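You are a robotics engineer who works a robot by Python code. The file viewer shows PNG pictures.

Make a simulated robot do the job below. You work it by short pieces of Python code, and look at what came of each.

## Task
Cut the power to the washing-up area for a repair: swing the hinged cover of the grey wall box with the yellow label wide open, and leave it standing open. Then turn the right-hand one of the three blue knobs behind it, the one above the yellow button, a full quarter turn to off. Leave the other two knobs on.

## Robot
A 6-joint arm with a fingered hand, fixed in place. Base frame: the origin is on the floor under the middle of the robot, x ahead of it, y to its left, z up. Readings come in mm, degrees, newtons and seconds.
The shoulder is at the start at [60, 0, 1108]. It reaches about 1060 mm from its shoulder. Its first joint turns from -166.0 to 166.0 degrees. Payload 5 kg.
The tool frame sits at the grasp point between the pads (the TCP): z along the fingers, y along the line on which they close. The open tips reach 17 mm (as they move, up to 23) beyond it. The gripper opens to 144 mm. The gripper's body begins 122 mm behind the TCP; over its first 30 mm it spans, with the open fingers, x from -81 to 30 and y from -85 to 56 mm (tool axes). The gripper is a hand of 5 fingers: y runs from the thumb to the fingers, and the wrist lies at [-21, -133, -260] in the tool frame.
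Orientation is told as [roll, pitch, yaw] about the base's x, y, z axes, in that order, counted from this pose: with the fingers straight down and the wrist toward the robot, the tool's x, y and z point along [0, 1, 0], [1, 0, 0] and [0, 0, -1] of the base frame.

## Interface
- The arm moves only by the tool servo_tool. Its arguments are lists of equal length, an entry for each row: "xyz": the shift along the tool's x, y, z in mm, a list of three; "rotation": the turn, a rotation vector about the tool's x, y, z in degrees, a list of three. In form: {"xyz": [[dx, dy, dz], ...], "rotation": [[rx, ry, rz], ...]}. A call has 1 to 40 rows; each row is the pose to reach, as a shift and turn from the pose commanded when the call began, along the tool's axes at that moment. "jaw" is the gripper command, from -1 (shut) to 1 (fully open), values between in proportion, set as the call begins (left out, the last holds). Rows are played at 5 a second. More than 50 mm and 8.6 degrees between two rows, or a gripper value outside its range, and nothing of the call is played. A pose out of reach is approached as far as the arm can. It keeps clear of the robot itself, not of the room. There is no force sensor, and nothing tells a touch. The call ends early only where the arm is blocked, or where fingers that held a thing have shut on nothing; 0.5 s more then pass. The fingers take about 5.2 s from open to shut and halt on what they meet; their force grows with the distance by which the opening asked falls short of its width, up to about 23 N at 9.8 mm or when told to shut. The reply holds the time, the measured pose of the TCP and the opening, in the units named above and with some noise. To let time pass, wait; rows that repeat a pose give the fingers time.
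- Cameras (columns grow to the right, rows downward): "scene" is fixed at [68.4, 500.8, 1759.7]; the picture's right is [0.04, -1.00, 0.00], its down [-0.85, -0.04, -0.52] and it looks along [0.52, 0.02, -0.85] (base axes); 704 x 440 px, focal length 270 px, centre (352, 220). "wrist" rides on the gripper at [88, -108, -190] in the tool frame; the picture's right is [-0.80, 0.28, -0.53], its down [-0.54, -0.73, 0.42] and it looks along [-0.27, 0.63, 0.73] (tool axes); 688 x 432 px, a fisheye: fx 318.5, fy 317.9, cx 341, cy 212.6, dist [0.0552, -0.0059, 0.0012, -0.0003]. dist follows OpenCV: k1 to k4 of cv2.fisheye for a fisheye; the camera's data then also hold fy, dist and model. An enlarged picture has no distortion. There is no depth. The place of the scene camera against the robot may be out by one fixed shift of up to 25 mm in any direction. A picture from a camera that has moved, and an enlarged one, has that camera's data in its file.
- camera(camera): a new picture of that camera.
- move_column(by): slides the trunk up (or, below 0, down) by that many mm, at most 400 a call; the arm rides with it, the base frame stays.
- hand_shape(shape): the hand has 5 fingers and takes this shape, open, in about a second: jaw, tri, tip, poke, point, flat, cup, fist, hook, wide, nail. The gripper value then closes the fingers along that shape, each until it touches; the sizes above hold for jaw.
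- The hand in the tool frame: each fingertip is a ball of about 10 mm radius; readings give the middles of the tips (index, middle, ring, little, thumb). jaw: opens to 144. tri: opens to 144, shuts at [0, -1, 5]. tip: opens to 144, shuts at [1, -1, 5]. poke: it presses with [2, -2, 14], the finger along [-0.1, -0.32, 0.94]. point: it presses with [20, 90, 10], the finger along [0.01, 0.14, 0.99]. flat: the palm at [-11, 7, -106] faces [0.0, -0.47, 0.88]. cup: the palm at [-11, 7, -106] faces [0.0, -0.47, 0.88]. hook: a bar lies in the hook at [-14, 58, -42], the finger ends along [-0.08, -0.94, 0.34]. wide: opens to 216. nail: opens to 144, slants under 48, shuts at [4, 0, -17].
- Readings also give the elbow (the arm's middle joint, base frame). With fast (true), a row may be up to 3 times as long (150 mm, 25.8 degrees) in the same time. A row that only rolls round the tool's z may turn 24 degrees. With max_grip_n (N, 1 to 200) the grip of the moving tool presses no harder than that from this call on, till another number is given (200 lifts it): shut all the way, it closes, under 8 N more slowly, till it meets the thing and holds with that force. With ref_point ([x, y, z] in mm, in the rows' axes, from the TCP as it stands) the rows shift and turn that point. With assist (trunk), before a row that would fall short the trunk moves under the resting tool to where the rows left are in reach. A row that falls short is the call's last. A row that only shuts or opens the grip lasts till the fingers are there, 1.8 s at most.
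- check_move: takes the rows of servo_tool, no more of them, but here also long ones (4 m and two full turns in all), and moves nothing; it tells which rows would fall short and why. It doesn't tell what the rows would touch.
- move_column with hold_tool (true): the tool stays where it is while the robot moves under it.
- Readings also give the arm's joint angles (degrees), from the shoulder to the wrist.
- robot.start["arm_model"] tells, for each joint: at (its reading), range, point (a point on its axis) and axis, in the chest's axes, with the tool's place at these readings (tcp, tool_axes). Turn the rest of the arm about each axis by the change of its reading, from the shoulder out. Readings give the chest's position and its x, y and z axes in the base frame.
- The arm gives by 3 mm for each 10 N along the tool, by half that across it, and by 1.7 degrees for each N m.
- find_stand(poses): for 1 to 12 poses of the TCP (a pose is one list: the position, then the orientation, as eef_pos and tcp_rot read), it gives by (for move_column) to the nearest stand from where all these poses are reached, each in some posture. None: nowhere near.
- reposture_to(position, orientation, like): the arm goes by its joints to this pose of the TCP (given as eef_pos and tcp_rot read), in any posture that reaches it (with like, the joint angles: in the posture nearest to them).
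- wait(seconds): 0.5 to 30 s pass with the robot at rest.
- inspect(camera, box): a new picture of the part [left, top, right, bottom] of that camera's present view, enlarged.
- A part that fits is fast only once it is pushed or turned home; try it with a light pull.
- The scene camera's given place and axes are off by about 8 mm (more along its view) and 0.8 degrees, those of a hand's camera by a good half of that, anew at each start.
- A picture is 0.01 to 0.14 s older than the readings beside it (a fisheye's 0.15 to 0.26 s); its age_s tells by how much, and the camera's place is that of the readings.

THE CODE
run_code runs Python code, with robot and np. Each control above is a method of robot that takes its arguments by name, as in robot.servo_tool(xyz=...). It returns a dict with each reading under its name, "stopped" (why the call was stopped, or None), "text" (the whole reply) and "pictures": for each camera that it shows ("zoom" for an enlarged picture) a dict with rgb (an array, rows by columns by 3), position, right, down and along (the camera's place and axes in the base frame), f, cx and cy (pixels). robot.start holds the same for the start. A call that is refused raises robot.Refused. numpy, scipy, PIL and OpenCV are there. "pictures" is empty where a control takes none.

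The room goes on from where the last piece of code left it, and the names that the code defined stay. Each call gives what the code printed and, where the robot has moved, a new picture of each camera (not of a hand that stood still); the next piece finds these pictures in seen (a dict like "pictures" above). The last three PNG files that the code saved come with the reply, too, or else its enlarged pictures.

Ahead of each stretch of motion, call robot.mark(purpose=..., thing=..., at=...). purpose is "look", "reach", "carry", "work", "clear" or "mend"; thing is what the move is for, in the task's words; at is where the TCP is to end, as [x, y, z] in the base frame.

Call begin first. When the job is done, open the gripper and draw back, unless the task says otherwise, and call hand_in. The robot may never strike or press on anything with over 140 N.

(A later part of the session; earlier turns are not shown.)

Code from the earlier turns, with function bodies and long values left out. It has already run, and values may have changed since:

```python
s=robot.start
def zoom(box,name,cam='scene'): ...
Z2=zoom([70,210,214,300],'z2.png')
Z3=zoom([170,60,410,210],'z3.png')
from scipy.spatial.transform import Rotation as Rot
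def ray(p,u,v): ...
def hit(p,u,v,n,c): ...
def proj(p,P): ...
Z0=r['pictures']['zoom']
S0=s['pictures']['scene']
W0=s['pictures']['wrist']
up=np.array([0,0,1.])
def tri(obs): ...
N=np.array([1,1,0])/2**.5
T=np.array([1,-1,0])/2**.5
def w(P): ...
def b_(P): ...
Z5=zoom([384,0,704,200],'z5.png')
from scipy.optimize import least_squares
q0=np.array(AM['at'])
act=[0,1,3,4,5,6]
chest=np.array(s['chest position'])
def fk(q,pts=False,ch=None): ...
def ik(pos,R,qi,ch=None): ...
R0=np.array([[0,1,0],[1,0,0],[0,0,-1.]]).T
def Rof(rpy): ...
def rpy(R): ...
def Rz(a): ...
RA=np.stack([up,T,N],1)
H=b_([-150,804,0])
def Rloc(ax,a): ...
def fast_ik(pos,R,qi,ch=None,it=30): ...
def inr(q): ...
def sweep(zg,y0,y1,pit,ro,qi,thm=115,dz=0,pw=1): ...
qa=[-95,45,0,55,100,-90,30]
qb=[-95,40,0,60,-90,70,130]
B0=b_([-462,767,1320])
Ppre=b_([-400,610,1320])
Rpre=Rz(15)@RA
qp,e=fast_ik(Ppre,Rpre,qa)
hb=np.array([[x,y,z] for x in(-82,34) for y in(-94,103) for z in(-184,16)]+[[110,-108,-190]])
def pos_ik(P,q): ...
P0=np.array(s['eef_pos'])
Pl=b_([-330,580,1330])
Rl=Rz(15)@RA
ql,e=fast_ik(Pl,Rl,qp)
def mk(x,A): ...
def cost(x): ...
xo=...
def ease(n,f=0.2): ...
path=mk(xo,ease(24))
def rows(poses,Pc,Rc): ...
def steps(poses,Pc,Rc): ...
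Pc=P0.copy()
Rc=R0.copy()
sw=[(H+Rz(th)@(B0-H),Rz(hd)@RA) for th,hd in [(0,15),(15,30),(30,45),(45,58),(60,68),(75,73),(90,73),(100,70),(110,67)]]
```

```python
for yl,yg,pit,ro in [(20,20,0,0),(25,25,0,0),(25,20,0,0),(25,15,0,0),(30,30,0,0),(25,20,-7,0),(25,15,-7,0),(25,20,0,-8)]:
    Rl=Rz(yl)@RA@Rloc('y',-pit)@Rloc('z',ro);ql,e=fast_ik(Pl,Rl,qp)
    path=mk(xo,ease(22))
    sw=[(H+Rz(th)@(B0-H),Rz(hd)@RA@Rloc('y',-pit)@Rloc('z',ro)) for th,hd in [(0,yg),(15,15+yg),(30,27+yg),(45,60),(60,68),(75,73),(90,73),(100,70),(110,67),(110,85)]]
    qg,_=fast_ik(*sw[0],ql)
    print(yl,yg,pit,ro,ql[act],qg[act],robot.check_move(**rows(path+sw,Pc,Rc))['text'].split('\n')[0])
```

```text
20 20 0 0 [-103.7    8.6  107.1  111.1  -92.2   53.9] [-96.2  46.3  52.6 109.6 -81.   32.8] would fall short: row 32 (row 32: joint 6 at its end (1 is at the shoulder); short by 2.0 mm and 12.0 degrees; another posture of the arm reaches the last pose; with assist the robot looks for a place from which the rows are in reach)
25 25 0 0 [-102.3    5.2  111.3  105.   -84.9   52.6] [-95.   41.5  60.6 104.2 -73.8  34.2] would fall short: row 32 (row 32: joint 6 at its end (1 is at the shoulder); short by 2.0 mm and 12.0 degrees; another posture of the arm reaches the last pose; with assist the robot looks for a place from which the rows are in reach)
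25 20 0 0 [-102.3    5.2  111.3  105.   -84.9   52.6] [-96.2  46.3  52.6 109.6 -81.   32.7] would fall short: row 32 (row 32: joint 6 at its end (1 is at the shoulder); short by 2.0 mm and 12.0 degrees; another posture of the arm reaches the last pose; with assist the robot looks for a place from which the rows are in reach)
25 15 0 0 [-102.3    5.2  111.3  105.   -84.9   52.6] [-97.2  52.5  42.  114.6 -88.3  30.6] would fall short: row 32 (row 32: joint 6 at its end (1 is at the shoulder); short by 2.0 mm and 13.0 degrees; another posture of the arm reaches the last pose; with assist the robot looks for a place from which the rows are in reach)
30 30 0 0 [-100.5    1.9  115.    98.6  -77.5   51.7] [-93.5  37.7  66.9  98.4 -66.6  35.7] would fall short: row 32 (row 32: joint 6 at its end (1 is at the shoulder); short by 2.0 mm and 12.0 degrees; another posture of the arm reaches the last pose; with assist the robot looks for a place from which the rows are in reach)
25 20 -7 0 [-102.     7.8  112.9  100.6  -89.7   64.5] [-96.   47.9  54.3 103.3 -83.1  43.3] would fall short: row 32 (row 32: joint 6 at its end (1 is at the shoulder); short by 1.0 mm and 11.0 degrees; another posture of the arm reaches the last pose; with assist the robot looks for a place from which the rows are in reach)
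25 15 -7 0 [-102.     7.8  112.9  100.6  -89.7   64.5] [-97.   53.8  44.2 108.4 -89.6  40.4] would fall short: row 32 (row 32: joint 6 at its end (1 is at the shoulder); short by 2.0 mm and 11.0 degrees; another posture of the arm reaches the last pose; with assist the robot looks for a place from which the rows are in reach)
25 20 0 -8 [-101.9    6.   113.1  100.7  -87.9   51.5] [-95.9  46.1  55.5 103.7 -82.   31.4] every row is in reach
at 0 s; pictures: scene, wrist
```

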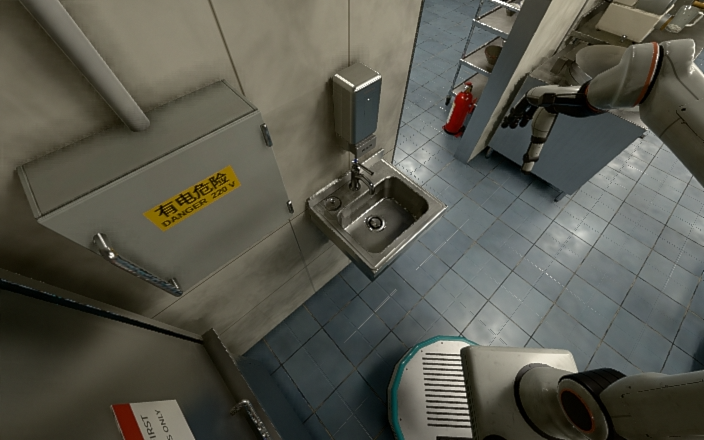

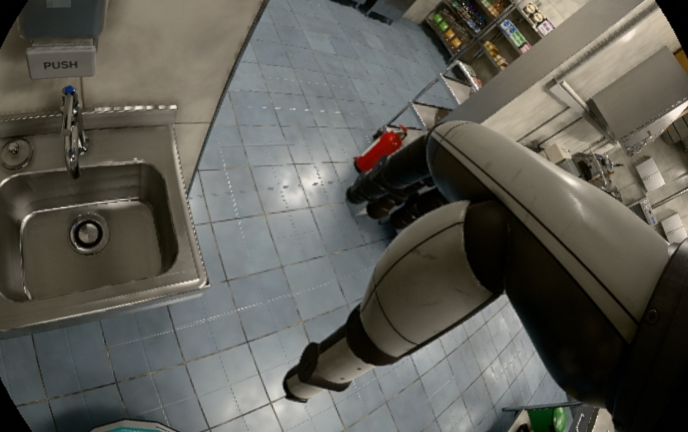

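```python
Pl=b_([-330,610,1325]);Rl=Rz(25)@RA@Rloc('z',-4);ql,e=fast_ik(Pl,Rl,qp)
def mk(x,A):
    q=q0.copy();out=[]
    for a in A:
        q[4:]=q0[4:]+(ql[4:]-q0[4:])*a+4*a*(1-a)*x[:3]+4*a*(1-a)*(1-2*a)*x[3:]
        P=P0+(Pl-P0)*a+4*a*(1-a)*b_([0,35,20]);q=pos_ik(P,q);out.append((P,fk(q)[1],q.copy()))
    return out
path=mk(xo,ease(22));path[-1]=(Pl,Rl,ql)
print(steps(path,Pc,Rc),ql)
sw=[(H+Rz(th)@(B0-H),Rz(hd)@RA@Rloc('z',-4)) for th,hd in [(0,18),(15,33),(30,47),(45,60),(60,68),(75,73),(90,73),(100,73),(110,73)]]
ck=robot.check_move(**rows(path+sw,Pc,Rc))['text'];print(ck)
def go(poses,**kw):
    global Pc,Rc,last
    last=robot.servo_tool(**rows(poses,Pc,Rc),**kw)
    Pc,Rc=np.array(poses[-1][0]),poses[-1][1]
    print(last['text']);print('stopped',last['stopped'],'cmd',w(Pc),'meas',w(last['eef_pos']),'rot err',np.degrees(Rot.from_matrix(Rof(last['tcp_rot'])@Rc.T).as_rotvec()))
    return last
if ck.startswith('every'):
    robot.mark(purpose='reach',thing='handle of the hinged cover',at=Pl.tolist())
    r1=go(path,jaw=-0.2)
```

```text
(np.float64(40.6569458013484), np.float64(6.905365072529224)) [-99.1   8.4   0.  109.4  99.9 -83.1  51.6]
would fall short: row 12 (row 12: the arm can't take that pose from this posture; short by 28.0 mm and 4.0 degrees; another posture of the arm reaches the last pose; with assist the robot looks for a place from which the rows are in reach)
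fingertips at the last pose, as now bent (base frame): [[430.0, 418.0, 1336.0], [432.0, 421.0, 1311.0], [437.0, 417.0, 1288.0], [448.0, 393.0, 1266.0], [287.0, 340.0, 1315.0]]
at 0 s; pictures: scene, wrist
```

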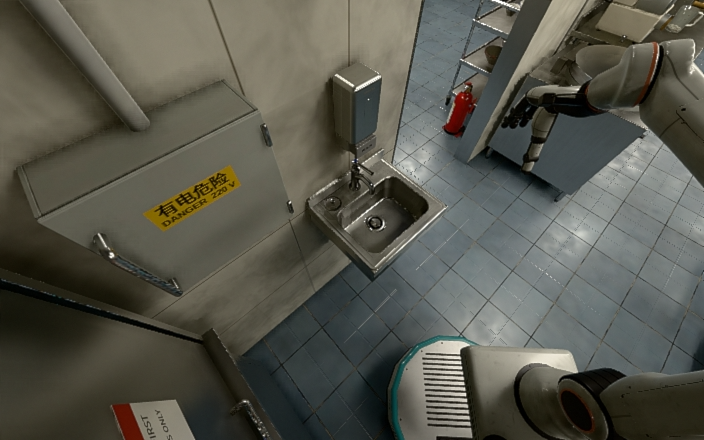

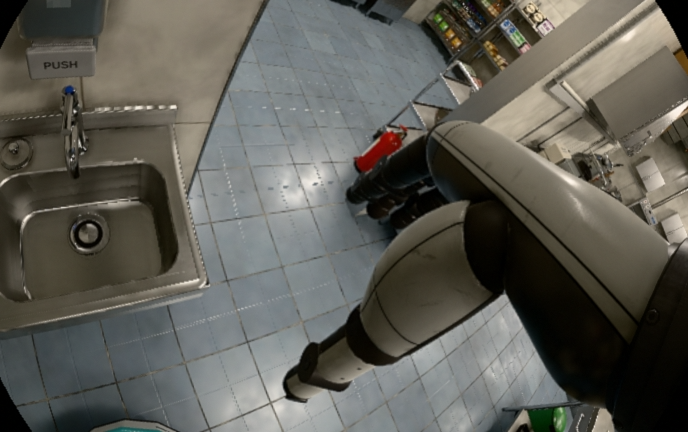

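```python
print([round(p[2][5],1) for p in path])
def perturbed(path,d):
    out=[]
    j=np.array([p[2][5] for p in path]);i=np.argmin(np.abs(j));q=path[i][2].copy();q[5]=0
    R=fk(q)[1];q2=q.copy();q2[5]=1;a6=Rot.from_matrix(fk(q2)[1]@R.T).as_rotvec()
    fa=R@np.array([0,.602,.798]);ax=np.cross(fa,a6);ax/=np.linalg.norm(ax)
    for k,(P,R,q) in enumerate(path):
        g=max(0,1-abs(k-i)/8);D=Rot.from_rotvec(ax*np.radians(d*g)).as_matrix();Wp=P+R@[-21,-133,-260]
        out.append((Wp+D@(P-Wp),D@R,q))
    return out
for n in (21,22,23):
    path=mk(xo,ease(n));path[-1]=(Pl,Rl,ql)
    print(n,[round(p[2][5],1) for p in path if abs(p[2][5])<15])
    for d in (-1.5,-1,-.5,0,.5,1,1.5):
        print('  ',d,robot.check_move(**rows(perturbed(path,d)+sw,Pc,Rc))['text'].split('\n')[0][:130])
```

```text
[np.float64(67.7), np.float64(66.3), np.float64(63.7), np.float64(59.5), np.float64(53.6), np.float64(46.8), np.float64(39.2), np.float64(30.9), np.float64(22.1), np.float64(12.8), np.float64(3.1), np.float64(-6.8), np.float64(-16.9), np.float64(-27.0), np.float64(-37.1), np.float64(-47.0), np.float64(-56.7), np.float64(-66.0), np.float64(-73.5), np.float64(-78.7), np.float64(-81.9), np.float64(-83.1)]
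21 [np.float64(8.2), np.float64(-2.0), np.float64(-12.5)]
   -1.5 would fall short: row 11, 12, 13, 14, 15, 16, 17, 18, 19, 20, 21, 22, 23, 24, 25, 26, 27, 28, 29, 30 (row 11: the arm can't take t
   -1 would fall short: row 11, 12, 13, 14, 15, 16, 17, 18, 19, 20, 21, 22, 23, 24, 25, 26, 27, 28, 29, 30 (row 11: the arm can't take t
   -0.5 would fall short: row 11, 12, 13, 14, 15, 16, 17, 18, 19, 20, 21, 22, 23, 24, 25, 26, 27, 28, 29, 30 (row 11: the arm can't take t
   0 would fall short: row 11 (row 11: the arm can't take that pose from this posture; short by 8.0 mm and 1.0 degrees; another posture
   0.5 every row is in reach
   1 every row is in reach
   1.5 would fall short: row 11 (row 11: the arm can't take that pose from this posture; short by 13.0 mm and 2.0 degrees; another postur
22 [np.float64(12.8), np.float64(3.1), np.float64(-6.8)]
   -1.5 would fall short: row 12, 13, 14, 15, 16, 17, 18, 19, 20, 21, 22, 23, 24, 25, 26, 27, 28, 29, 30, 31 (row 12: the arm can't take t
   -1 would fall short: row 12, 13, 14, 15, 16, 17, 18, 19, 20, 21, 22, 23, 24, 25, 26, 27, 28, 29, 30, 31 (row 12: the arm can't take t
   -0.5 would fall short: row 12, 13, 14, 15, 16, 17, 18, 19, 20, 21, 22, 23, 24, 25, 26, 27, 28, 29, 30, 31 (row 12: the arm can't take t
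   0 would fall short: row 12 (row 12: the arm can't take that pose from this posture; short by 28.0 mm and 4.0 degrees; another postur
   0.5 every row is in reach
   1 every row is in reach
   1.5 would fall short: row 12, 13, 14, 15, 16 (row 12: the arm can't take that pose from this posture; short by 27.0 mm and 4.0 degrees
23 [np.float64(7.8), np.float64(-1.6), np.float64(-11.1)]
   -1.5 would fall short: row 12, 13, 14, 15, 16, 17, 18, 19, 20, 21, 22, 23, 24, 25, 26, 27, 28, 29, 30, 31, 32 (row 12: the arm can't ta
   -1 would fall short: row 12, 13, 14, 15, 16, 17, 18, 19, 20, 21, 22, 23, 24, 25, 26, 27, 28, 29, 30, 31, 32 (row 12: the arm can't ta
   -0.5 would fall short: row 12, 13, 14, 15, 16, 17, 18, 19, 20, 21, 22, 23, 24 (row 12: the arm can't take that pose from this posture; 
   0 every row is in reach
   0.5 every row is in reach
   1 every row is in reach
   1.5 would fall short: row 12, 13, 14, 15, 16, 17, 18, 19, 20, 21, 22, 23, 24, 25, 26, 27, 28 (row 12: the arm can't take that pose fro
at 0 s; pictures: scene, wrist
```

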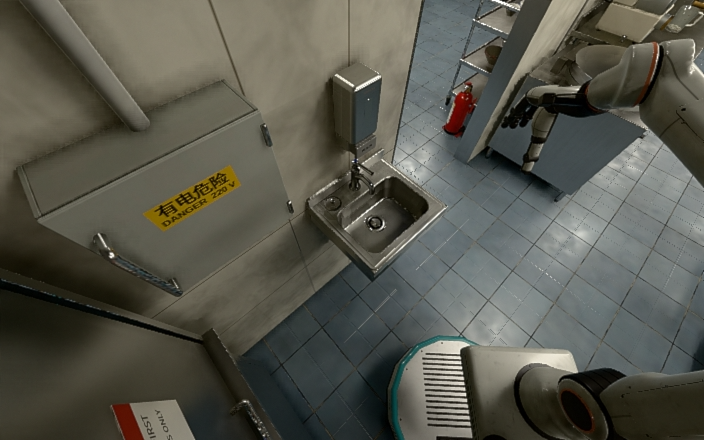

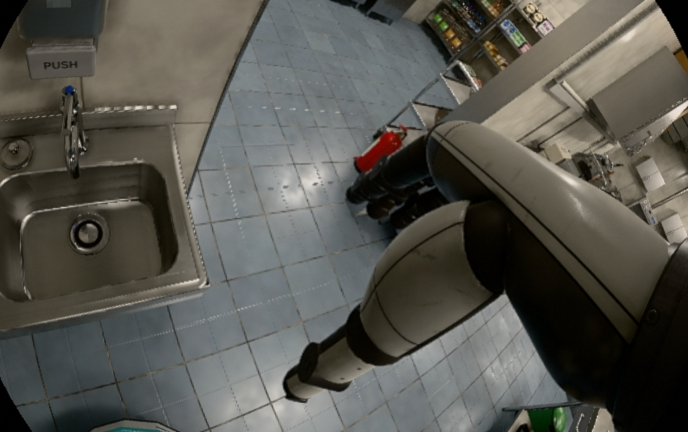

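```python
path=mk(xo,ease(23));path[-1]=(Pl,Rl,ql);path=perturbed(path,0.6)
ck=robot.check_move(**rows(path+sw,Pc,Rc))['text'];print(ck)
if ck.startswith('every'):
    robot.mark(purpose='reach',thing='handle of the hinged cover',at=Pl.tolist())
    r1=go(path,jaw=-0.2)
```

```text
every row is in reach
fingertips at the last pose, as now bent (base frame): [[430.0, 418.0, 1336.0], [432.0, 421.0, 1311.0], [437.0, 417.0, 1288.0], [448.0, 393.0, 1266.0], [287.0, 340.0, 1315.0]]
t: 5.8
eef_pos: [196.3, 665.5, 1326.8]
tcp_rot: [90.0, -4.0, -20.1]
opening: 56.4
shape: jaw
fingertips: [[8.6, 39.3, 6.2], [-15.6, 40.2, 6.5], [-38.5, 39.1, 0.3], [-60.1, 41.6, -17.0], [0.0, -39.8, 5.3]]
joint angles: [-99.2, 8.1, 0.0, 109.5, 100.2, -83.3, 51.4]
elbow: [48.4, 89.3, 1454.7]
joints allow a turn about the tool's z of: [90.0, -240.0]
trunk travel left (down, up): [-517.0, 73.0]
chest position: [-0.9, 2.2, 1108.1]
chest axes: [[1.0, 0.0, 0.0004], [0.0, 1.0, -0.0018], [-0.0004, 0.0018, 1.0]]
stopped None cmd [-330.  610. 1325.] meas [-331.8  609.4 1326.8] rot err [-0.   0.  -0.1]
at 6 s; pictures: scene, wrist
```

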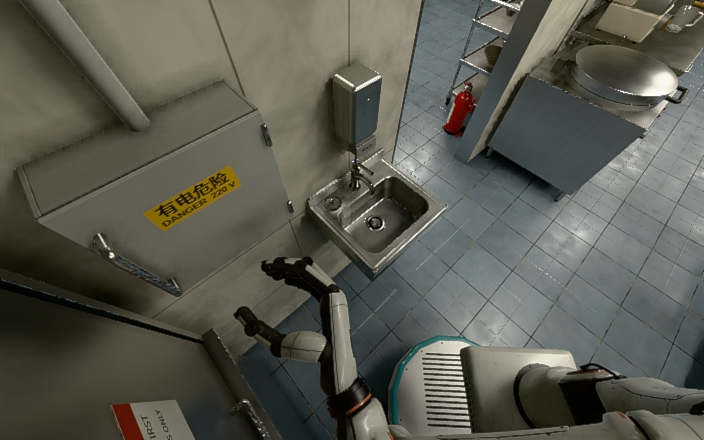

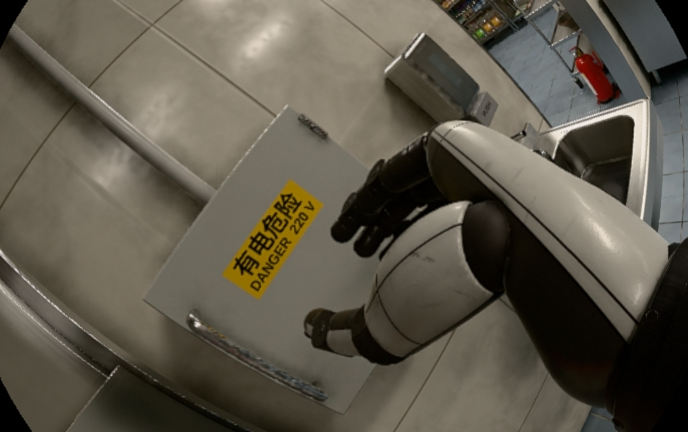

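```python
W1=seen['wrist'];S1=seen['scene']
A1=zoom([120,270,376,430],'a1.png','wrist')
A2=zoom([170,90,426,250],'a2.png','wrist')
A3=zoom([200,240,392,360],'a3.png')
print(w(W1['position']))
```

```text
[-354.4  388.3 1406.1]
at 6 s; pictures: a1.png, a2.png, a3.png
```

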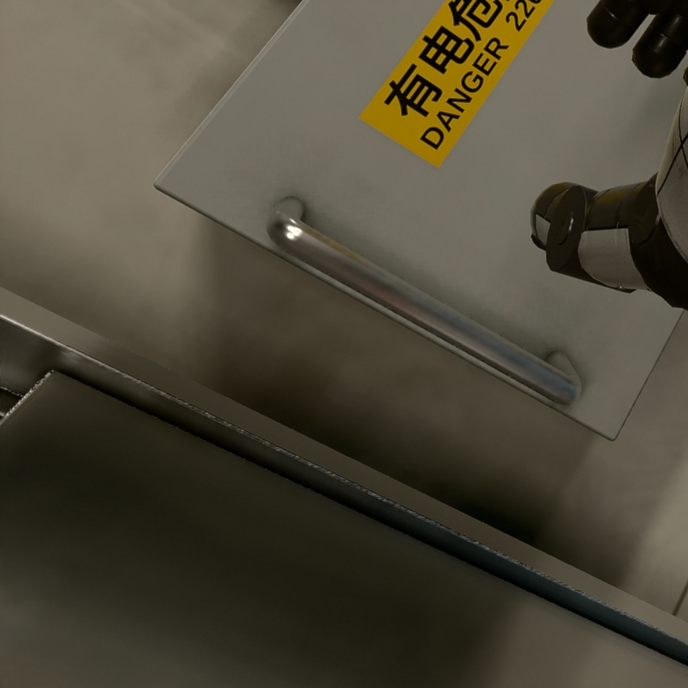

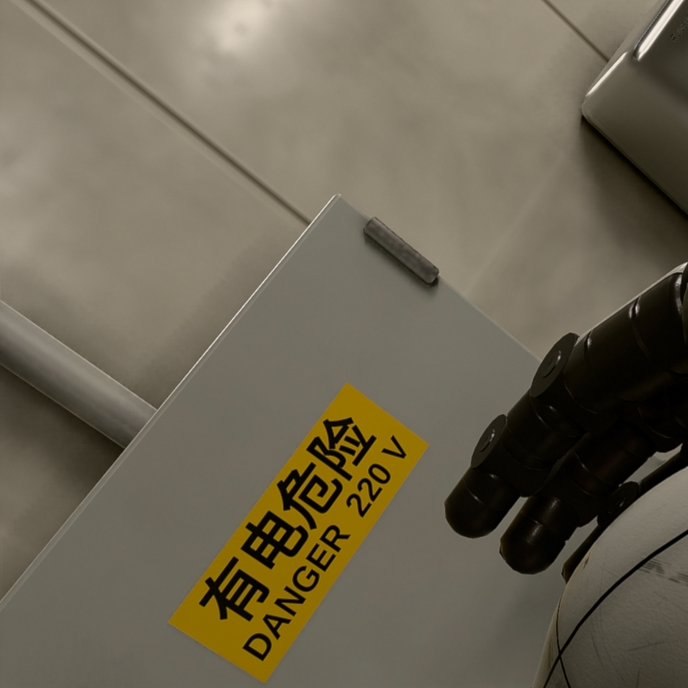

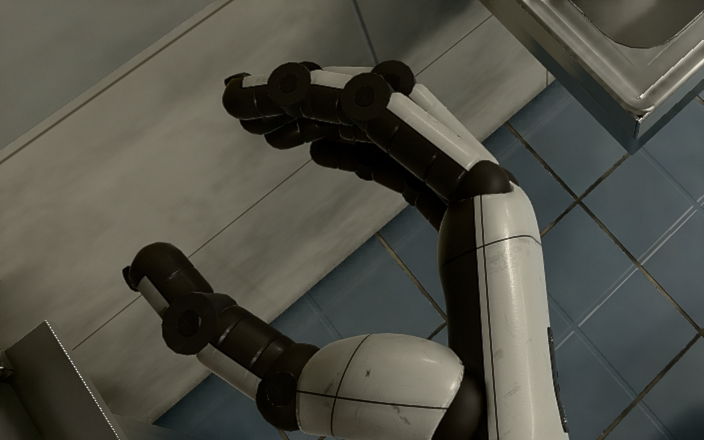

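```python
def pose(r): return np.array(r['eef_pos']),Rof(r['tcp_rot'])
def tip(r,i):
    P,R=pose(r);return P+R@np.array(r['fingertips'][i])
def corr(p,x,r=None):
    p=dict(p)
    if r is None: d=x[:3];D=Rot.from_rotvec(np.radians(x[3:6])).as_matrix()
    else:
        R=pose(r)[1];d=R@x[6:9];D=Rot.from_rotvec(R@np.radians(x[9:12])).as_matrix()
    p['position']=np.array(p['position'])+d
    for k in('right','down','along'):p[k]=D@np.array(p[k])
    return p
known=[(A3,None,243,98,tip(r1,0)),(A3,None,158,266,tip(r1,4)),(A2,r1,472,510,tip(r1,0)),(A2,r1,525,549,tip(r1,1)),(A1,r1,610,24,tip(r1,0)),(A1,r1,657,54,tip(r1,1)),(A1,r1,563,213,tip(r1,4)),(Z5,None,312,373,tip(s,4)),(Z5,None,267,273,tip(s,0))]
pts=dict(
 TL=[(Z0,None,65,274),(A1,r1,154,185)],
 TR=[(Z3,None,265,150),(A2,r1,339,195)],
 lTL=[(Z2,None,353,19),(A1,r1,359,118),(A2,r1,168,622)],
 lBL=[(Z2,None,458,106),(A1,r1,439,168),(A2,r1,265,683)],
 lTR=[(Z3,None,177,307),(A2,r1,347,382)],
 lBR=[(Z3,None,209,367),(A2,r1,428,445)],
 ftop=[(Z2,None,146,137),(A1,r1,290,212)],
 fbot=[(Z2,None,503,350),(A1,r1,558,363)],
 hinge=[(Z3,None,283,220),(A2,r1,401,250)],
 drain=[(S0,None,375,223),(W0,s,89,233)],tapblue=[(Z3,None,543,295),(W0,s,69,90)],splash=[(Z3,None,626,260),(W0,s,177,106)],push=[(Z3,None,577,259),(W0,s,60,65),(W1,r1,486,108)])
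def bundle(show=True):
    names=list(pts)
    X0=np.concatenate([np.zeros(12)]+[tri([(p,u,v) for p,r,u,v in pts[k]])[0] for k in names])
    def er(x,p,r,u,v,X):
        o,d=ray(corr(p,x,r),u,v);e=X-o;return np.cross(d,e/np.linalg.norm(e))/0.002
    def f(x):
        E=[x[:3]/15,x[3:6]/.6,x[6:9]/3,x[9:12]/.35]
        for k in known:E.append(er(x,*k)*.6)
        Q={k:x[12+3*i:15+3*i] for i,k in enumerate(names)}
        for k in names:
            for o in pts[k]:E.append(er(x,*o,Q[k]))
        E.append(np.r_[Q['TL'][2]-Q['TR'][2],Q['lTL'][2]-Q['lTR'][2],Q['lBL'][2]-Q['lBR'][2],(Q['ftop']-Q['fbot'])[:2],(Q['lTL']-Q['lBL'])[:2],(Q['lTR']-Q['lBR'])[:2]]/.5)
        nn=np.cross(up,Q['TR']-Q['TL']);nn/=np.linalg.norm(nn)
        E.append(np.array([(Q[k]-Q['TL'])@nn for k in('lTL','lTR','ftop')])/1.)
        return np.concatenate(E)
    o=least_squares(f,X0,loss='soft_l1');x=o.x
    Q={k:x[12+3*i:15+3*i] for i,k in enumerate(names)}
    print('cost',o.cost,'cal',np.round(x[:12],2).tolist())
    for k in names:print(k,w(Q[k]),[round(np.linalg.norm(er(x,*ob,Q[k])),1).item() for ob in pts[k]])
    print([round(np.linalg.norm(er(x,*k)),1).item() for k in known])
    return x[:12],Q
cal,Q=bundle()
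def vline(obs):
    A=[];B=[]
    for p,r,u,v in obs:
        o,d=ray(corr(p,cal,r),u,v);m=np.array([-d[1],d[0]]);m/=np.linalg.norm(m);A.append(m);B.append(m@o[:2])
    X=np.linalg.lstsq(np.array(A),np.array(B),rcond=None)[0];return np.r_[X,0],np.array(A)@X-B
tf=w(Q['ftop'])[0]
for u,v in [(230,245),(350,312),(450,365),(528,405)]: print('bar',w(hit(corr(Z2,cal),u,v,T,tf)))
for u,v in [(330,258),(420,307),(520,364)]: print('barW',w(hit(corr(A1,cal,r1),u,v,N,w(Q['ftop'])[1]-42)))
```

```text
cost 10.199667153705064 cal [0.82, 9.36, 2.85, -0.22, -0.39, 0.07, 0.3, -3.07, -1.25, 0.49, 0.15, 0.01]
TL [-488.2  818.6 1459.3] [1.3, 0.4]
TR [-151.2  819.6 1459.2] [0.3, 1.1]
lTL [-400.3  818.7 1390. ] [0.2, 0.1, 0.4]
lBL [-400.2  818.7 1330.1] [0.0, 0.3, 0.1]
lTR [-239.6  819.1 1390. ] [0.4, 0.4]
lBR [-239.7  819.1 1330.1] [0.1, 0.5]
ftop [-465.4  818.4 1389.4] [0.3, 0.5]
fbot [-465.3  818.4 1187.2] [0.6, 0.9]
hinge [-155.   816.9 1411. ] [0.3, 0.3]
drain [156.7 771.1 794.5] [0.3, 0.2]
tapblue [ 156.3  898.2 1062. ] [1.0, 0.4]
splash [352.  937.  971.3] [1.0, 0.5]
push [ 156.4  846.4 1157.9] [0.4, 0.0, 0.3]
[1.0, 1.2, 0.4, 3.6, 0.7, 1.5, 3.1, 1.2, 1.4]
bar [-465.4  778.3 1371.7]
bar [-465.4  777.1 1314.5]
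bar [-465.4  778.1 1254.3]
bar [-465.4  780.1 1196.2]
barW [-465.2  776.4 1359. ]
barW [-464.4  776.4 1300.8]
barW [-464.6  776.4 1229.9]
at 6 s; pictures: none, as the robot has not moved
```

```python
H=b_([-155,816,0]);B0=b_([-465,777.5,1320])
print('bar dia',np.linalg.norm(hit(corr(A1,cal,r1),429,291,N,777)-hit(corr(A1,cal,r1),410,323,N,777)))
Pc=np.array(r1['eef_pos'])
def Rh(hd): return Rz(hd)@RA@Rloc('z',-4)
Rg=Rh(16);Pg=B0+Rg[:,2]*9
def bez(Ps,a):
    Ps=[np.array(p,float) for p in Ps]
    while len(Ps)>1:Ps=[Ps[i]*(1-a)+Ps[i+1]*a for i in range(len(Ps)-1)]
    return Ps[0]
def slerp(Ra,Rb,a): return Ra@Rot.from_rotvec(a*Rot.from_matrix(Ra.T@Rb).as_rotvec()).as_matrix()
A=[.05,.14,.26,.39,.52,.64,.75,.84,.91,.96,.99,1]
path=[(bez([Pc,Pg-Rg[:,2]*150,Pg-Rg[:,2]*110,Pg],a),slerp(Rc,Rg,a)) for a in A]
q=np.array(r1['joint angles'])
for P,R in path:
    q,e=fast_ik(P,R,q);print(w(P),'bar in tool',R.T@(B0-P),q[act])
print(steps(path,Pc,Rc))
ck=robot.check_move(**rows(path,Pc,Rc))['text'];print(ck)
if ck.startswith('every'):
    robot.mark(purpose='reach',thing='handle of the hinged cover',at=Pg.tolist())
    r2=go(path,jaw=-0.4)
```

```text
bar dia 19.05217480493247
[-345.3  614.3 1325.8] bar in tool [ -3.  -41.4 198.2] [-99.8  10.9 106.2 101.3 -84.3  51. ]
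[-366.8  623.6 1324.3] bar in tool [ -2.4 -28.2 180.4] [-100.6   15.   101.1  103.   -85.8   50.2]
[-390.3  637.1 1322.8] bar in tool [ -1.7 -15.  158.4] [-101.1   19.9   94.6  104.8  -87.2   48.8]
[-410.2  653.8 1321.5] bar in tool [ -1.1  -5.7 135.1] [-101.2   24.8   87.8  106.2  -88.1   46.9]
[-425.8  673.6 1320.8] bar in tool [ -0.7  -0.7 111. ] [-100.7   29.6   80.7  107.3  -88.5   44.7]
[-437.4  695.2 1320.3] bar in tool [-0.4  1.1 86.7] [-99.9  34.2  73.6 108.  -88.3  42. ]
[-446.8  718.5 1320.1] bar in tool [-0.2  1.1 61.7] [-98.9  39.   66.  108.7 -87.9  38.9]
[-454.   740.3 1320. ] bar in tool [-0.1  0.6 38.8] [-97.9  43.6  58.4 109.2 -87.2  35.6]
[-459.7  759.2 1320. ] bar in tool [-0.   0.2 19.1] [-97.1  48.1  50.9 109.9 -86.6  32.2]
[-463.9  773.8 1320. ] bar in tool [-0.   0.   3.9] [-96.5  52.   44.1 110.5 -86.1  29.1]
[-466.6  783.  1320. ] bar in tool [ 0.  -0.  -5.7] [-96.1  55.   39.  111.1 -85.7  26.6]
[-467.5  786.2 1320. ] bar in tool [-0.  0. -9.] [-96.   56.1  37.  111.3 -85.6  25.7]
(np.float64(27.132255832242485), np.float64(1.1700000000000021))
every row is in reach
fingertips at the last pose, as now bent (base frame): [[261.0, 873.0, 1330.0], [262.0, 872.0, 1306.0], [261.0, 866.0, 1283.0], [256.0, 849.0, 1263.0], [192.0, 910.0, 1317.0]]
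t: 8.5
eef_pos: [223.0, 887.6, 1318.5]
tcp_rot: [89.7, -4.1, -28.8]
opening: 43.2
shape: jaw
fingertips: [[7.4, 32.2, 5.5], [-14.7, 32.4, 5.5], [-39.0, 33.2, -0.3], [-59.9, 35.4, -16.4], [0.1, -32.6, 3.9]]
joint angles: [-96.1, 54.5, 0.0, 39.6, 111.2, -85.6, 26.6]
elbow: [28.7, 309.3, 1282.8]
joints allow a turn about the tool's z of: [40.0, -190.0]
trunk travel left (down, up): [-517.0, 73.0]
chest position: [-0.0, 1.8, 1108.1]
chest axes: [[1.0, 0.0, 0.0004], [0.0, 1.0, -0.0028], [-0.0004, 0.0028, 1.0]]
stopped None cmd [-467.5  786.2 1320. ] meas [-469.9  785.3 1318.5] rot err [-0.3  0.1  0.2]
at 9 s; pictures: scene, wrist
```

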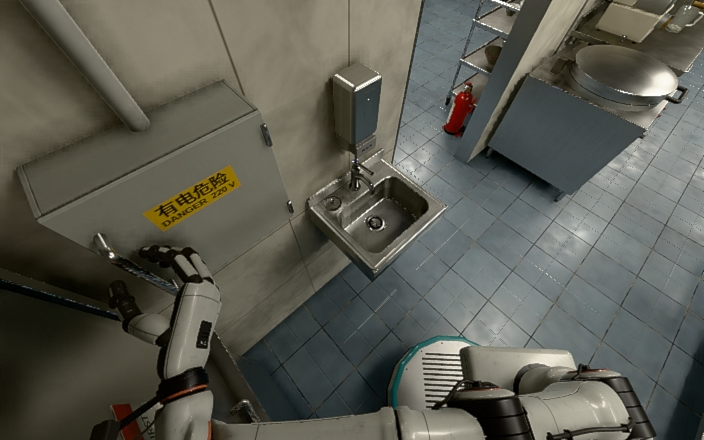

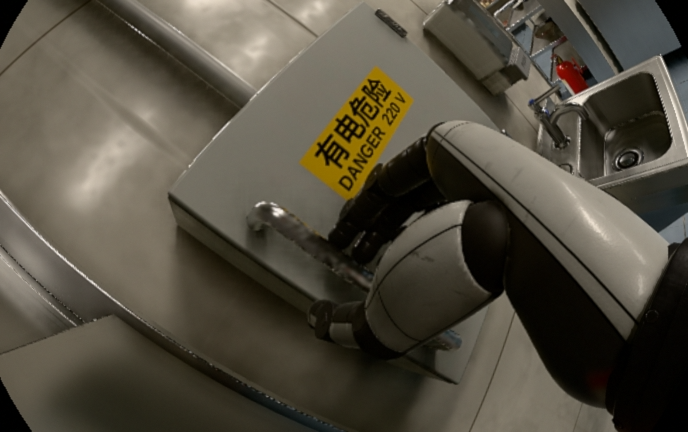

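```python
W2=seen['wrist']
C1=zoom([160,150,400,350],'a1.png','wrist')
C2=zoom([270,0,450,200],'a2.png','wrist')
C3=zoom([70,220,262,340],'a3.png')
```

```text
at 9 s; pictures: a1.png, a2.png, a3.png
```

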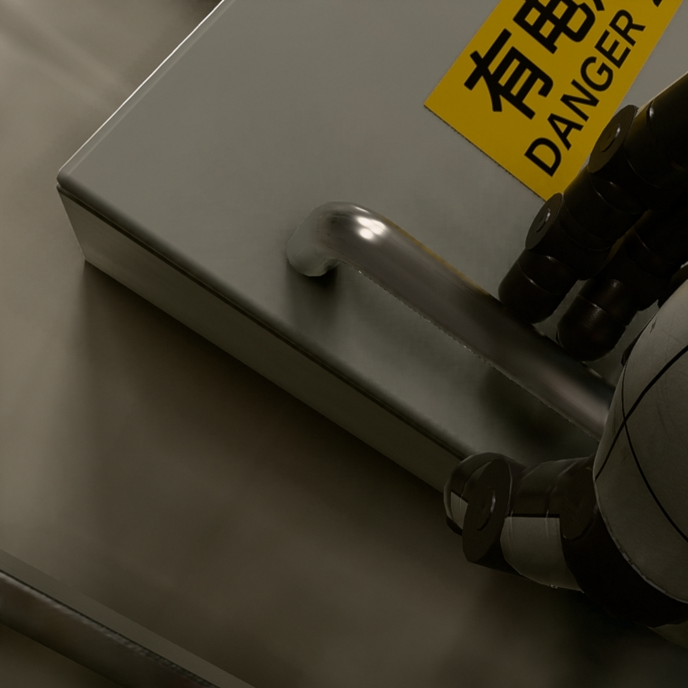

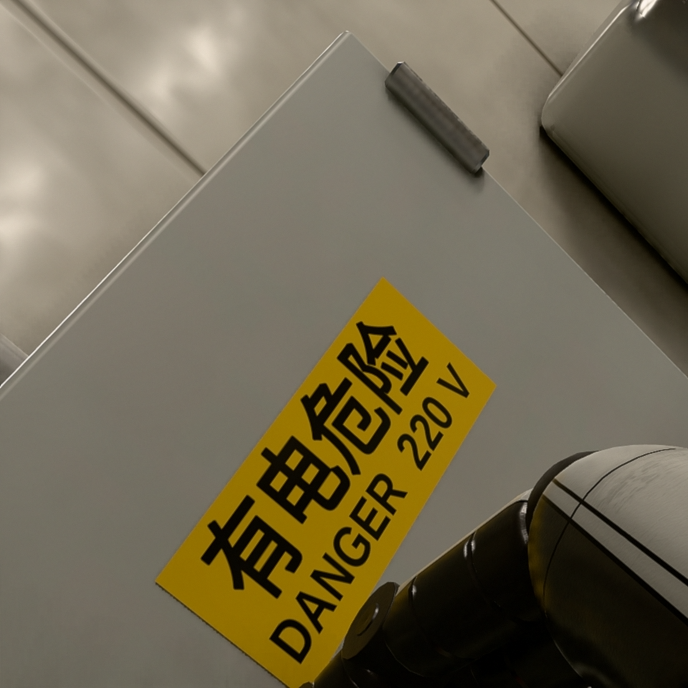

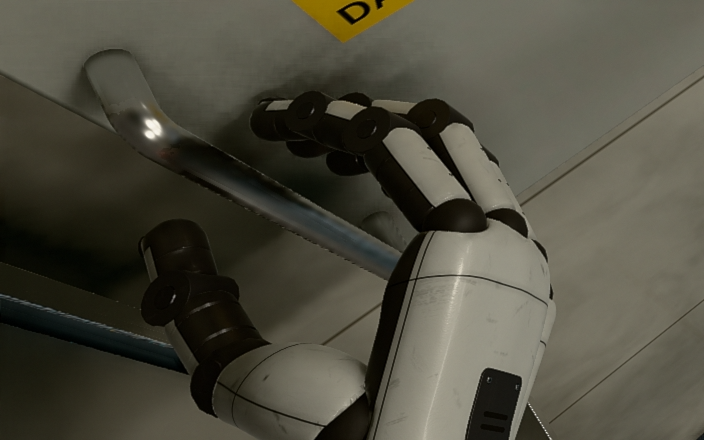

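```python
pts['TL'].append((C1,r2,58,179));pts['TR'].append((C2,r2,348,32));pts['lTL']+=[(C1,r2,424,104),(C2,r2,155,582)]
pts['lTR'].append((C2,r2,384,277));pts['lBR'].append((C2,r2,496,386));pts['ftop'].append((C1,r2,313,251));pts['hinge'].append((C2,r2,438,117))
known+=[(C3,None,270,119,tip(r2,0)),(C3,None,177,247,tip(r2,4)),(C1,r2,526,297,tip(r2,0))]
cal,Q=bundle()
X,e=vline([(Z2,None,230,245),(Z2,None,350,312),(Z2,None,450,365),(A1,r1,330,258),(A1,r1,420,307),(A1,r1,520,364),(C1,r2,430,287),(C1,r2,540,364)]);print(w(X),e)
P,R=pose(r2);X[2]=P[2];print('bar in tool',R.T@(X-P))
```

```text
cost 18.10337322284382 cal [-0.14, 7.91, 2.25, -0.05, -0.56, 0.08, -2.33, -3.16, -1.57, 0.44, 0.65, -0.17]
TL [-488.7  818.4 1460.3] [1.7, 0.8, 0.7]
TR [-150.7  819.7 1460.1] [0.2, 0.7, 0.4]
lTL [-399.9  818.3 1391.6] [0.4, 0.3, 0.2, 0.5, 0.2]
lBL [-399.9  818.3 1331.6] [0.0, 0.3, 0.1]
lTR [-239.3  819.  1391.4] [0.6, 0.4, 0.6]
lBR [-239.5  819.1 1331.7] [0.2, 0.4, 0.8]
ftop [-464.5  817.5 1391.8] [0.7, 1.3, 0.7]
fbot [-464.4  817.5 1190.1] [0.4, 0.8]
hinge [-154.8  816.1 1412.2] [0.5, 0.2, 0.2]
drain [154.3 771.7 801. ] [0.2, 0.1]
tapblue [ 154.7  897.7 1066.4] [0.9, 0.4]
splash [348.9 936.1 976.9] [1.0, 0.5]
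push [ 155.3  847.  1160.1] [0.2, 0.2, 0.4]
[0.6, 1.5, 0.7, 3.6, 1.1, 1.8, 2.9, 1.2, 1.4, 3.2, 0.8, 4.5]
[-464.3  776.1    0. ] [ 0.  -0.3  0.1 -0.5  0.4  0.3 -0.2  0.2]
bar in tool [ -0.3   2.8 -10.4]
at 9 s; pictures: none, as the robot has not moved
```

```python
H=b_([-154.8,816,0]);B0=b_([-464.3,776.1,1319])
Pc=np.array(r2['eef_pos'])
Pg=B0+Rg[:,2]*11
robot.mark(purpose='reach',thing='handle of the hinged cover',at=Pg.tolist())
r3=go([(Pg,Rg)]*4,jaw=-1)
C3=zoom([70,220,262,340],'a3.png')
```

```text
t: 9.8
eef_pos: [225.8, 884.8, 1320.5]
tcp_rot: [89.7, -4.1, -28.7]
opening: 9.9
shape: jaw
fingertips: [[7.7, 13.9, 5.9], [-16.0, 15.2, 6.1], [-38.2, 15.4, 0.3], [-60.7, 14.8, -17.1], [0.2, -18.3, 4.1]]
joint angles: [-95.9, 53.9, 0.0, 40.5, 110.9, -85.3, 26.9]
elbow: [26.5, 307.8, 1284.3]
joints allow a turn about the tool's z of: [80.0, -190.0]
trunk travel left (down, up): [-517.0, 73.0]
chest position: [-0.0, 1.8, 1108.1]
chest axes: [[1.0, 0.0, 0.0004], [0.0, 1.0, -0.0028], [-0.0004, 0.0028, 1.0]]
stopped None cmd [-467.3  786.7 1319. ] meas [-466.   785.3 1320.5] rot err [-0.3  0.1  0.3]
at 10 s; pictures: scene, wrist, a3.png
```

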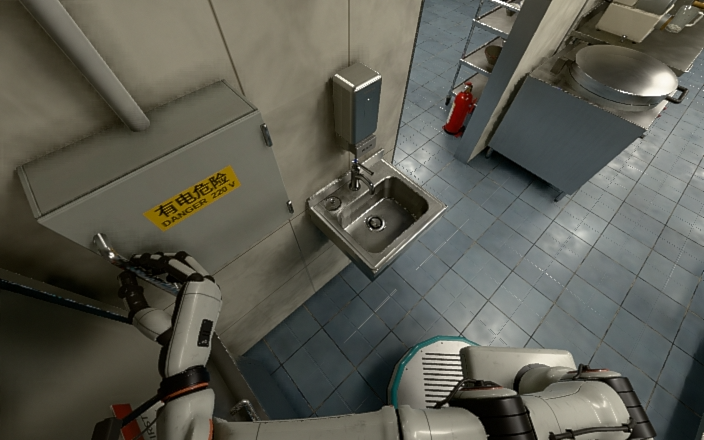

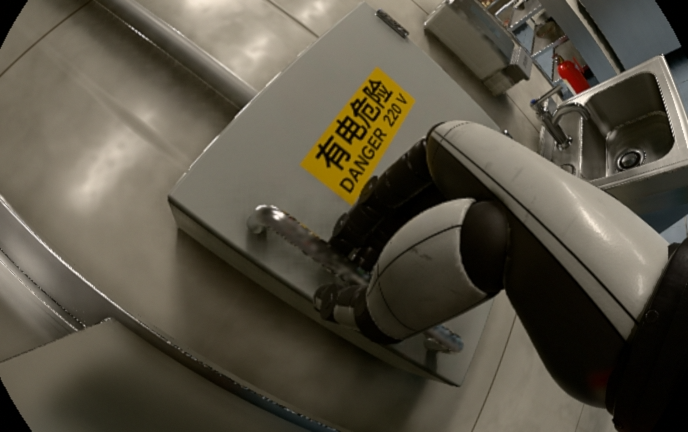

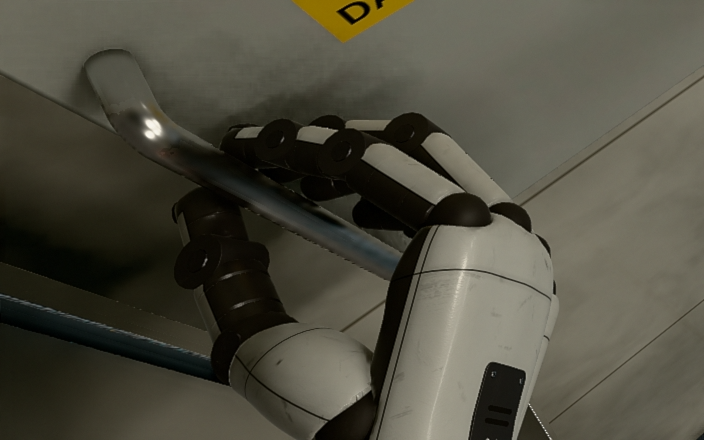

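```python
from scipy.interpolate import PchipInterpolator as PI
hdg=PI([0,20,40,60,75,90,110,125],[16,36,54,69,76,78,76,72])
off=Rg.T@(Pg-B0)
def door(th): 
    R=Rh(float(hdg(th)));return H+Rz(th)@(B0-H)+R@off,R
ths=88*ease(26,0.25)
path=[door(t) for t in ths]
q=np.array(r3['joint angles'])
for t in list(ths)+[95,100,105,110,115,120]:
    q,e=fast_ik(*door(t),q);print(round(t,1),w(door(t)[0]),q[act])
print(steps(path,Pc,Rc))
ck=robot.check_move(**rows(path+[door(t) for t in(100,110,120)],Pc,Rc))['text'];print(ck)
if ck.startswith('every'):
    robot.mark(purpose='work',thing='hinged cover of the grey wall box',at=path[-1][0].tolist())
    r4=go(path)
```

```text
0.5 [-467.1  784.1 1319. ] [-96.   54.7  39.6 110.7 -85.1  26.8]
1.6 [-466.4  777.8 1319. ] [-96.1  51.6  45.1 109.3 -83.9  28.9]
3.5 [-465.   767.8 1319. ] [-96.2  47.4  52.3 107.2 -82.1  31.6]
6.0 [-462.6  754.2 1319. ] [-96.4  42.5  60.5 104.5 -79.7  34.5]
9.2 [-458.7  737.2 1319. ] [-96.5  37.1  69.2 100.9 -76.7  37.7]
13.1 [-452.7  716.8 1319. ] [-96.5  31.3  78.4  96.4 -73.1  41. ]
17.5 [-444.1  694.2 1319. ] [-96.3  25.3  87.5  91.1 -69.1  44.3]
21.9 [-433.8  672.2 1319. ] [-95.7  19.7  95.5  85.5 -65.2  47.6]
26.3 [-421.9  651.2 1319. ] [-94.8  14.3 102.8  79.3 -61.2  50.8]
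30.7 [-408.3  631.2 1319. ] [-93.5   9.2 109.4  72.6 -57.1  54.3]
35.2 [-393.3  612.2 1319. ] [-91.8   4.3 115.4  65.1 -53.1  58.2]
39.6 [-376.8  594.6 1319. ] [-89.5  -0.4 120.7  56.8 -49.   62.8]
44.0 [-359.   578.2 1319. ] [-86.6  -4.9 125.5  47.1 -45.   68.6]
48.4 [-340.   563.4 1319. ] [-83.   -9.2 129.7  35.4 -41.3  76.4]
52.8 [-319.9  550.  1319. ] [-78.8 -13.  133.2  21.6 -38.5  86.6]
57.3 [-298.8  538.3 1319. ] [-73.9 -16.3 136.    6.7 -37.4  98.9]
61.7 [-276.8  528.4 1319. ] [-68.6 -19.  138.2  -7.7 -38.2 111.8]
66.1 [-254.2  520.2 1319. ] [-62.8 -20.9 139.8 -20.9 -41.3 124.8]
70.5 [-231.   513.8 1319. ] [-56.8 -22.1 140.7 -31.1 -46.1 135.8]
74.9 [-207.3  509.4 1319. ] [-51.  -22.8 141.1 -37.9 -51.5 143.9]
78.8 [-186.4  507.2 1319. ] [-46.2 -22.9 141.2 -42.  -56.2 149.4]
82.0 [-169.   506.4 1319. ] [-42.2 -22.6 141.  -44.5 -60.3 153.2]
84.5 [-155.3  506.5 1319. ] [-39.2 -22.1 140.6 -46.1 -63.5 155.8]
86.4 [-145.3  506.9 1319. ] [-37.2 -21.7 140.3 -47.  -65.8 157.4]
87.5 [-139.1  507.4 1319. ] [-35.9 -21.4 140.1 -47.5 -67.1 158.4]
88.0 [-136.5  507.6 1319. ] [-35.4 -21.2 140.  -47.7 -67.7 158.7]
95 [ -98.8  513.5 1319. ] [-28.5 -18.7 138.  -49.5 -74.6 163. ]
100 [ -72.5  520.5 1319. ] [-24.4 -16.3 136.1 -50.2 -78.5 165. ]
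105 [ -46.9  529.9 1319. ] [-21.  -13.7 133.8 -50.7 -81.5 166.5]
110 [ -22.1  541.5 1319. ] [-18.2 -10.7 131.1 -50.9 -83.8 167.5]
115 [   1.5  555.2 1319. ] [-16.1  -7.7 128.2 -51.1 -85.1 168.1]
120 [  24.  571. 1319.] [-14.5  -4.8 125.3 -51.1 -85.2 168.2]
(np.float64(24.210200653535946), np.float64(4.301263773932896))
every row is in reach
fingertips at the last pose, as now bent (base frame): [[429.0, 397.0, 1329.0], [430.0, 396.0, 1306.0], [434.0, 393.0, 1282.0], [444.0, 378.0, 1260.0], [407.0, 381.0, 1319.0]]
t: 15.7
eef_pos: [262.9, 453.2, 1318.8]
tcp_rot: [89.5, -4.4, 33.1]
opening: 0.0
shape: jaw
fingertips: [[8.1, 6.2, 5.0], [-16.2, 3.0, 4.1], [-39.3, 3.9, -1.2], [-60.6, 9.3, -17.1], [-0.3, -7.8, 3.0]]
joint angles: [-34.4, -21.4, 0.0, 139.9, -48.3, -68.6, 159.1]
elbow: [-16.7, -52.9, 1455.5]
joints allow a turn about the tool's z of: [0.0, -90.0]
trunk travel left (down, up): [-517.0, 73.0]
chest position: [-0.5, 0.5, 1107.8]
chest axes: [[1.0, 0.0, 0.0001], [0.0, 1.0, -0.0008], [-0.0001, 0.0008, 1.0]]
stopped None cmd [-136.5  507.6 1319. ] meas [-134.6  506.4 1318.8] rot err [-0.2 -0.6  0.1]
at 16 s; pictures: scene, wrist
```

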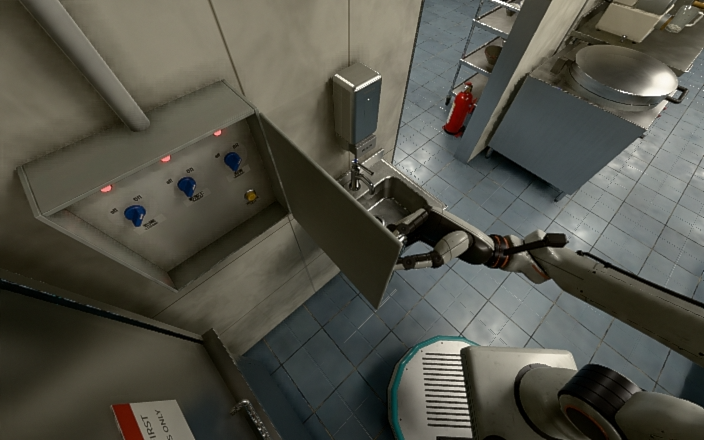

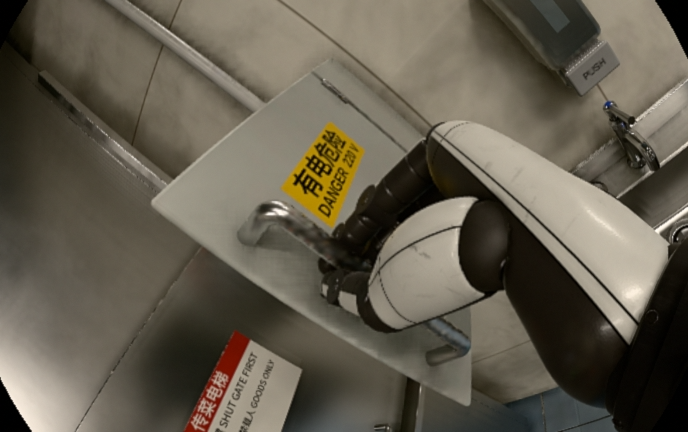

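```python
D1=zoom([140,150,400,350],'a1.png','wrist')
D2=zoom([340,200,500,300],'a2.png')
D3=zoom([170,115,314,205],'a3.png')
```

```text
at 16 s; pictures: a1.png, a2.png, a3.png
```

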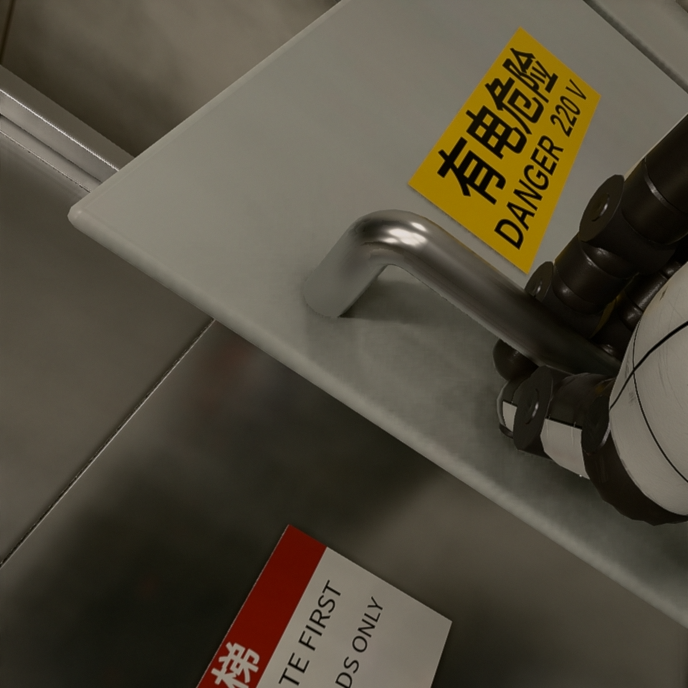

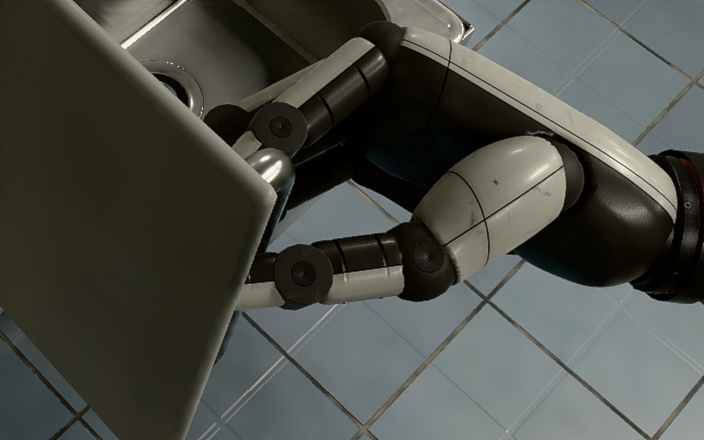

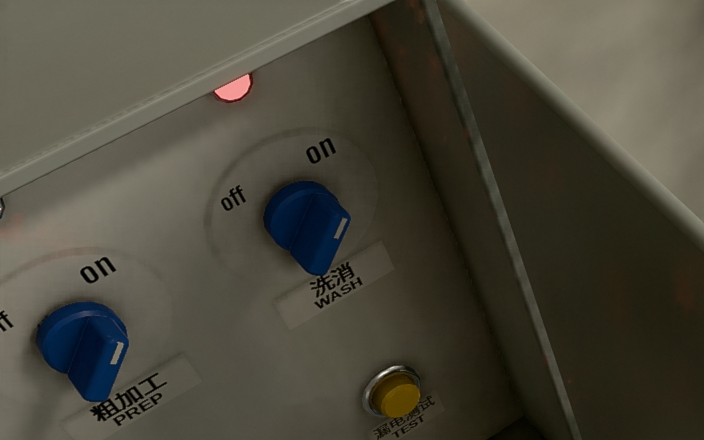

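```python
def dang(p,r,u,v,k):
    X=hit(corr(p,cal,r),u,v,up,Q[k][2]);a=X-H;b=Q[k]-H
    return np.round([np.degrees(np.arctan2(np.cross(b,a)[2],a[:2]@b[:2])),np.linalg.norm(a[:2]),np.linalg.norm(b[:2])],1)
def dfit(obs):
    def f(x):
        E=[]
        for p,r,u,v,k in obs:
            o,d=ray(corr(p,cal,r),u,v);E.append(np.cross(d,H+Rz(x[0])@(Q[k]-H)-o))
        return np.concatenate(E)
    o=least_squares(f,[90.]);return o.x[0],np.linalg.norm(o.fun.reshape(-1,3),axis=1)
th,e=dfit([(D1,r4,408,184,'lTL'),(D1,r4,527,274,'lBL'),(D1,r4,521,27,'lTR'),(D1,r4,600,96,'lBR'),(D1,r4,78,211,'TL'),(D1,r4,327,293,'ftop')]);print(th,e)
print(dang(D2,None,276,192,'TL'))
P,R=pose(r4);print('bar in tool',R.T@(H+Rz(th)@(B0-H)-P))
```

```text
89.85112302971929 [1.5 1.6 5.7 5.1 3.5 2.3]
[ 89.3 338.3 333.9]
bar in tool [ -0.3   3.9 -18.4]
at 16 s; pictures: none, as the robot has not moved
```

```python
obs=[(D1,r4,408,184,'lTL'),(D1,r4,527,274,'lBL'),(D1,r4,521,27,'lTR'),(D1,r4,600,96,'lBR'),(D1,r4,78,211,'TL'),(D1,r4,327,293,'ftop'),(D2,None,276,192,'TL')]
def f(x):
    E=[];Hh=b_([x[1],x[2],0])
    for p,r,u,v,k in obs:
        o,d=ray(corr(p,cal,r),u,v);E.append(np.cross(d,Hh+Rz(x[0])@(Q[k]-Hh)-o))
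    return np.concatenate(E)
o=least_squares(f,[90.,-155,816]);print(o.x,np.linalg.norm(o.fun.reshape(-1,3),axis=1))
path=[door(t) for t in (89,91,93,95,96)]
robot.mark(purpose='work',thing='hinged cover of the grey wall box',at=door(106)[0].tolist())
r5=go(path,max_grip_n=10)
err=Rc.T@(np.array(r5['eef_pos'])-Pc);print('err in tool',err)
if r5['stopped'] is None and err[2]<2 and r5['opening']<5:
    r5=go([door(t) for t in (97,99,101,102)])
    print('err in tool',Rc.T@(np.array(r5['eef_pos'])-Pc))
```

```text
[  87.7 -148.   820.2] [1.6 1.1 0.3 0.7 2.5 1.4 2.1]
t: 17.2
eef_pos: [298.4, 428.0, 1320.0]
tcp_rot: [89.6, -4.2, 33.2]
opening: 0.0
shape: jaw
fingertips: [[7.3, 8.6, 6.3], [-15.2, 5.5, 4.8], [-38.2, 5.5, 0.1], [-60.9, 11.3, -16.0], [-0.4, -9.0, 4.0]]
joint angles: [-26.8, -18.3, 0.0, 137.5, -50.1, -76.7, 164.1]
elbow: [-2.5, -31.7, 1460.0]
joints allow a turn about the tool's z of: [0.0, -90.0]
trunk travel left (down, up): [-517.0, 73.0]
chest position: [0.5, 2.6, 1108.5]
chest axes: [[1.0, 0.0, -0.0004], [0.0, 1.0, -0.0014], [0.0004, 0.0014, 1.0]]
stopped None cmd [ -93.5  514.7 1319. ] meas [ -91.6  513.6 1320. ] rot err [-0.2 -0.4  0.4]
err in tool [ 1.  -0.6 -2.1]
t: 18.5
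eef_pos: [328.2, 413.8, 1319.8]
tcp_rot: [90.0, -4.2, 32.3]
opening: 0.0
shape: jaw
fingertips: [[8.5, 7.4, 6.6], [-15.0, 4.5, 3.3], [-38.2, 5.5, 0.1], [-60.1, 9.8, -17.0], [0.1, -10.9, 4.3]]
joint angles: [-22.5, -15.2, 0.0, 135.1, -50.5, -80.6, 165.9]
elbow: [8.4, -19.6, 1459.9]
joints allow a turn about the tool's z of: [0.0, -80.0]
trunk travel left (down, up): [-517.0, 73.0]
chest position: [0.4, 2.2, 1108.5]
chest axes: [[1.0, 0.0, -0.0003], [0.0, 1.0, -0.0011], [0.0003, 0.0011, 1.0]]
stopped None cmd [ -62.1  524.  1319. ] meas [ -60.5  524.7 1319.8] rot err [ 0.1 -0.2  0.2]
err in tool [ 0.7  1.1 -1.4]
at 18 s; pictures: scene, wrist
```

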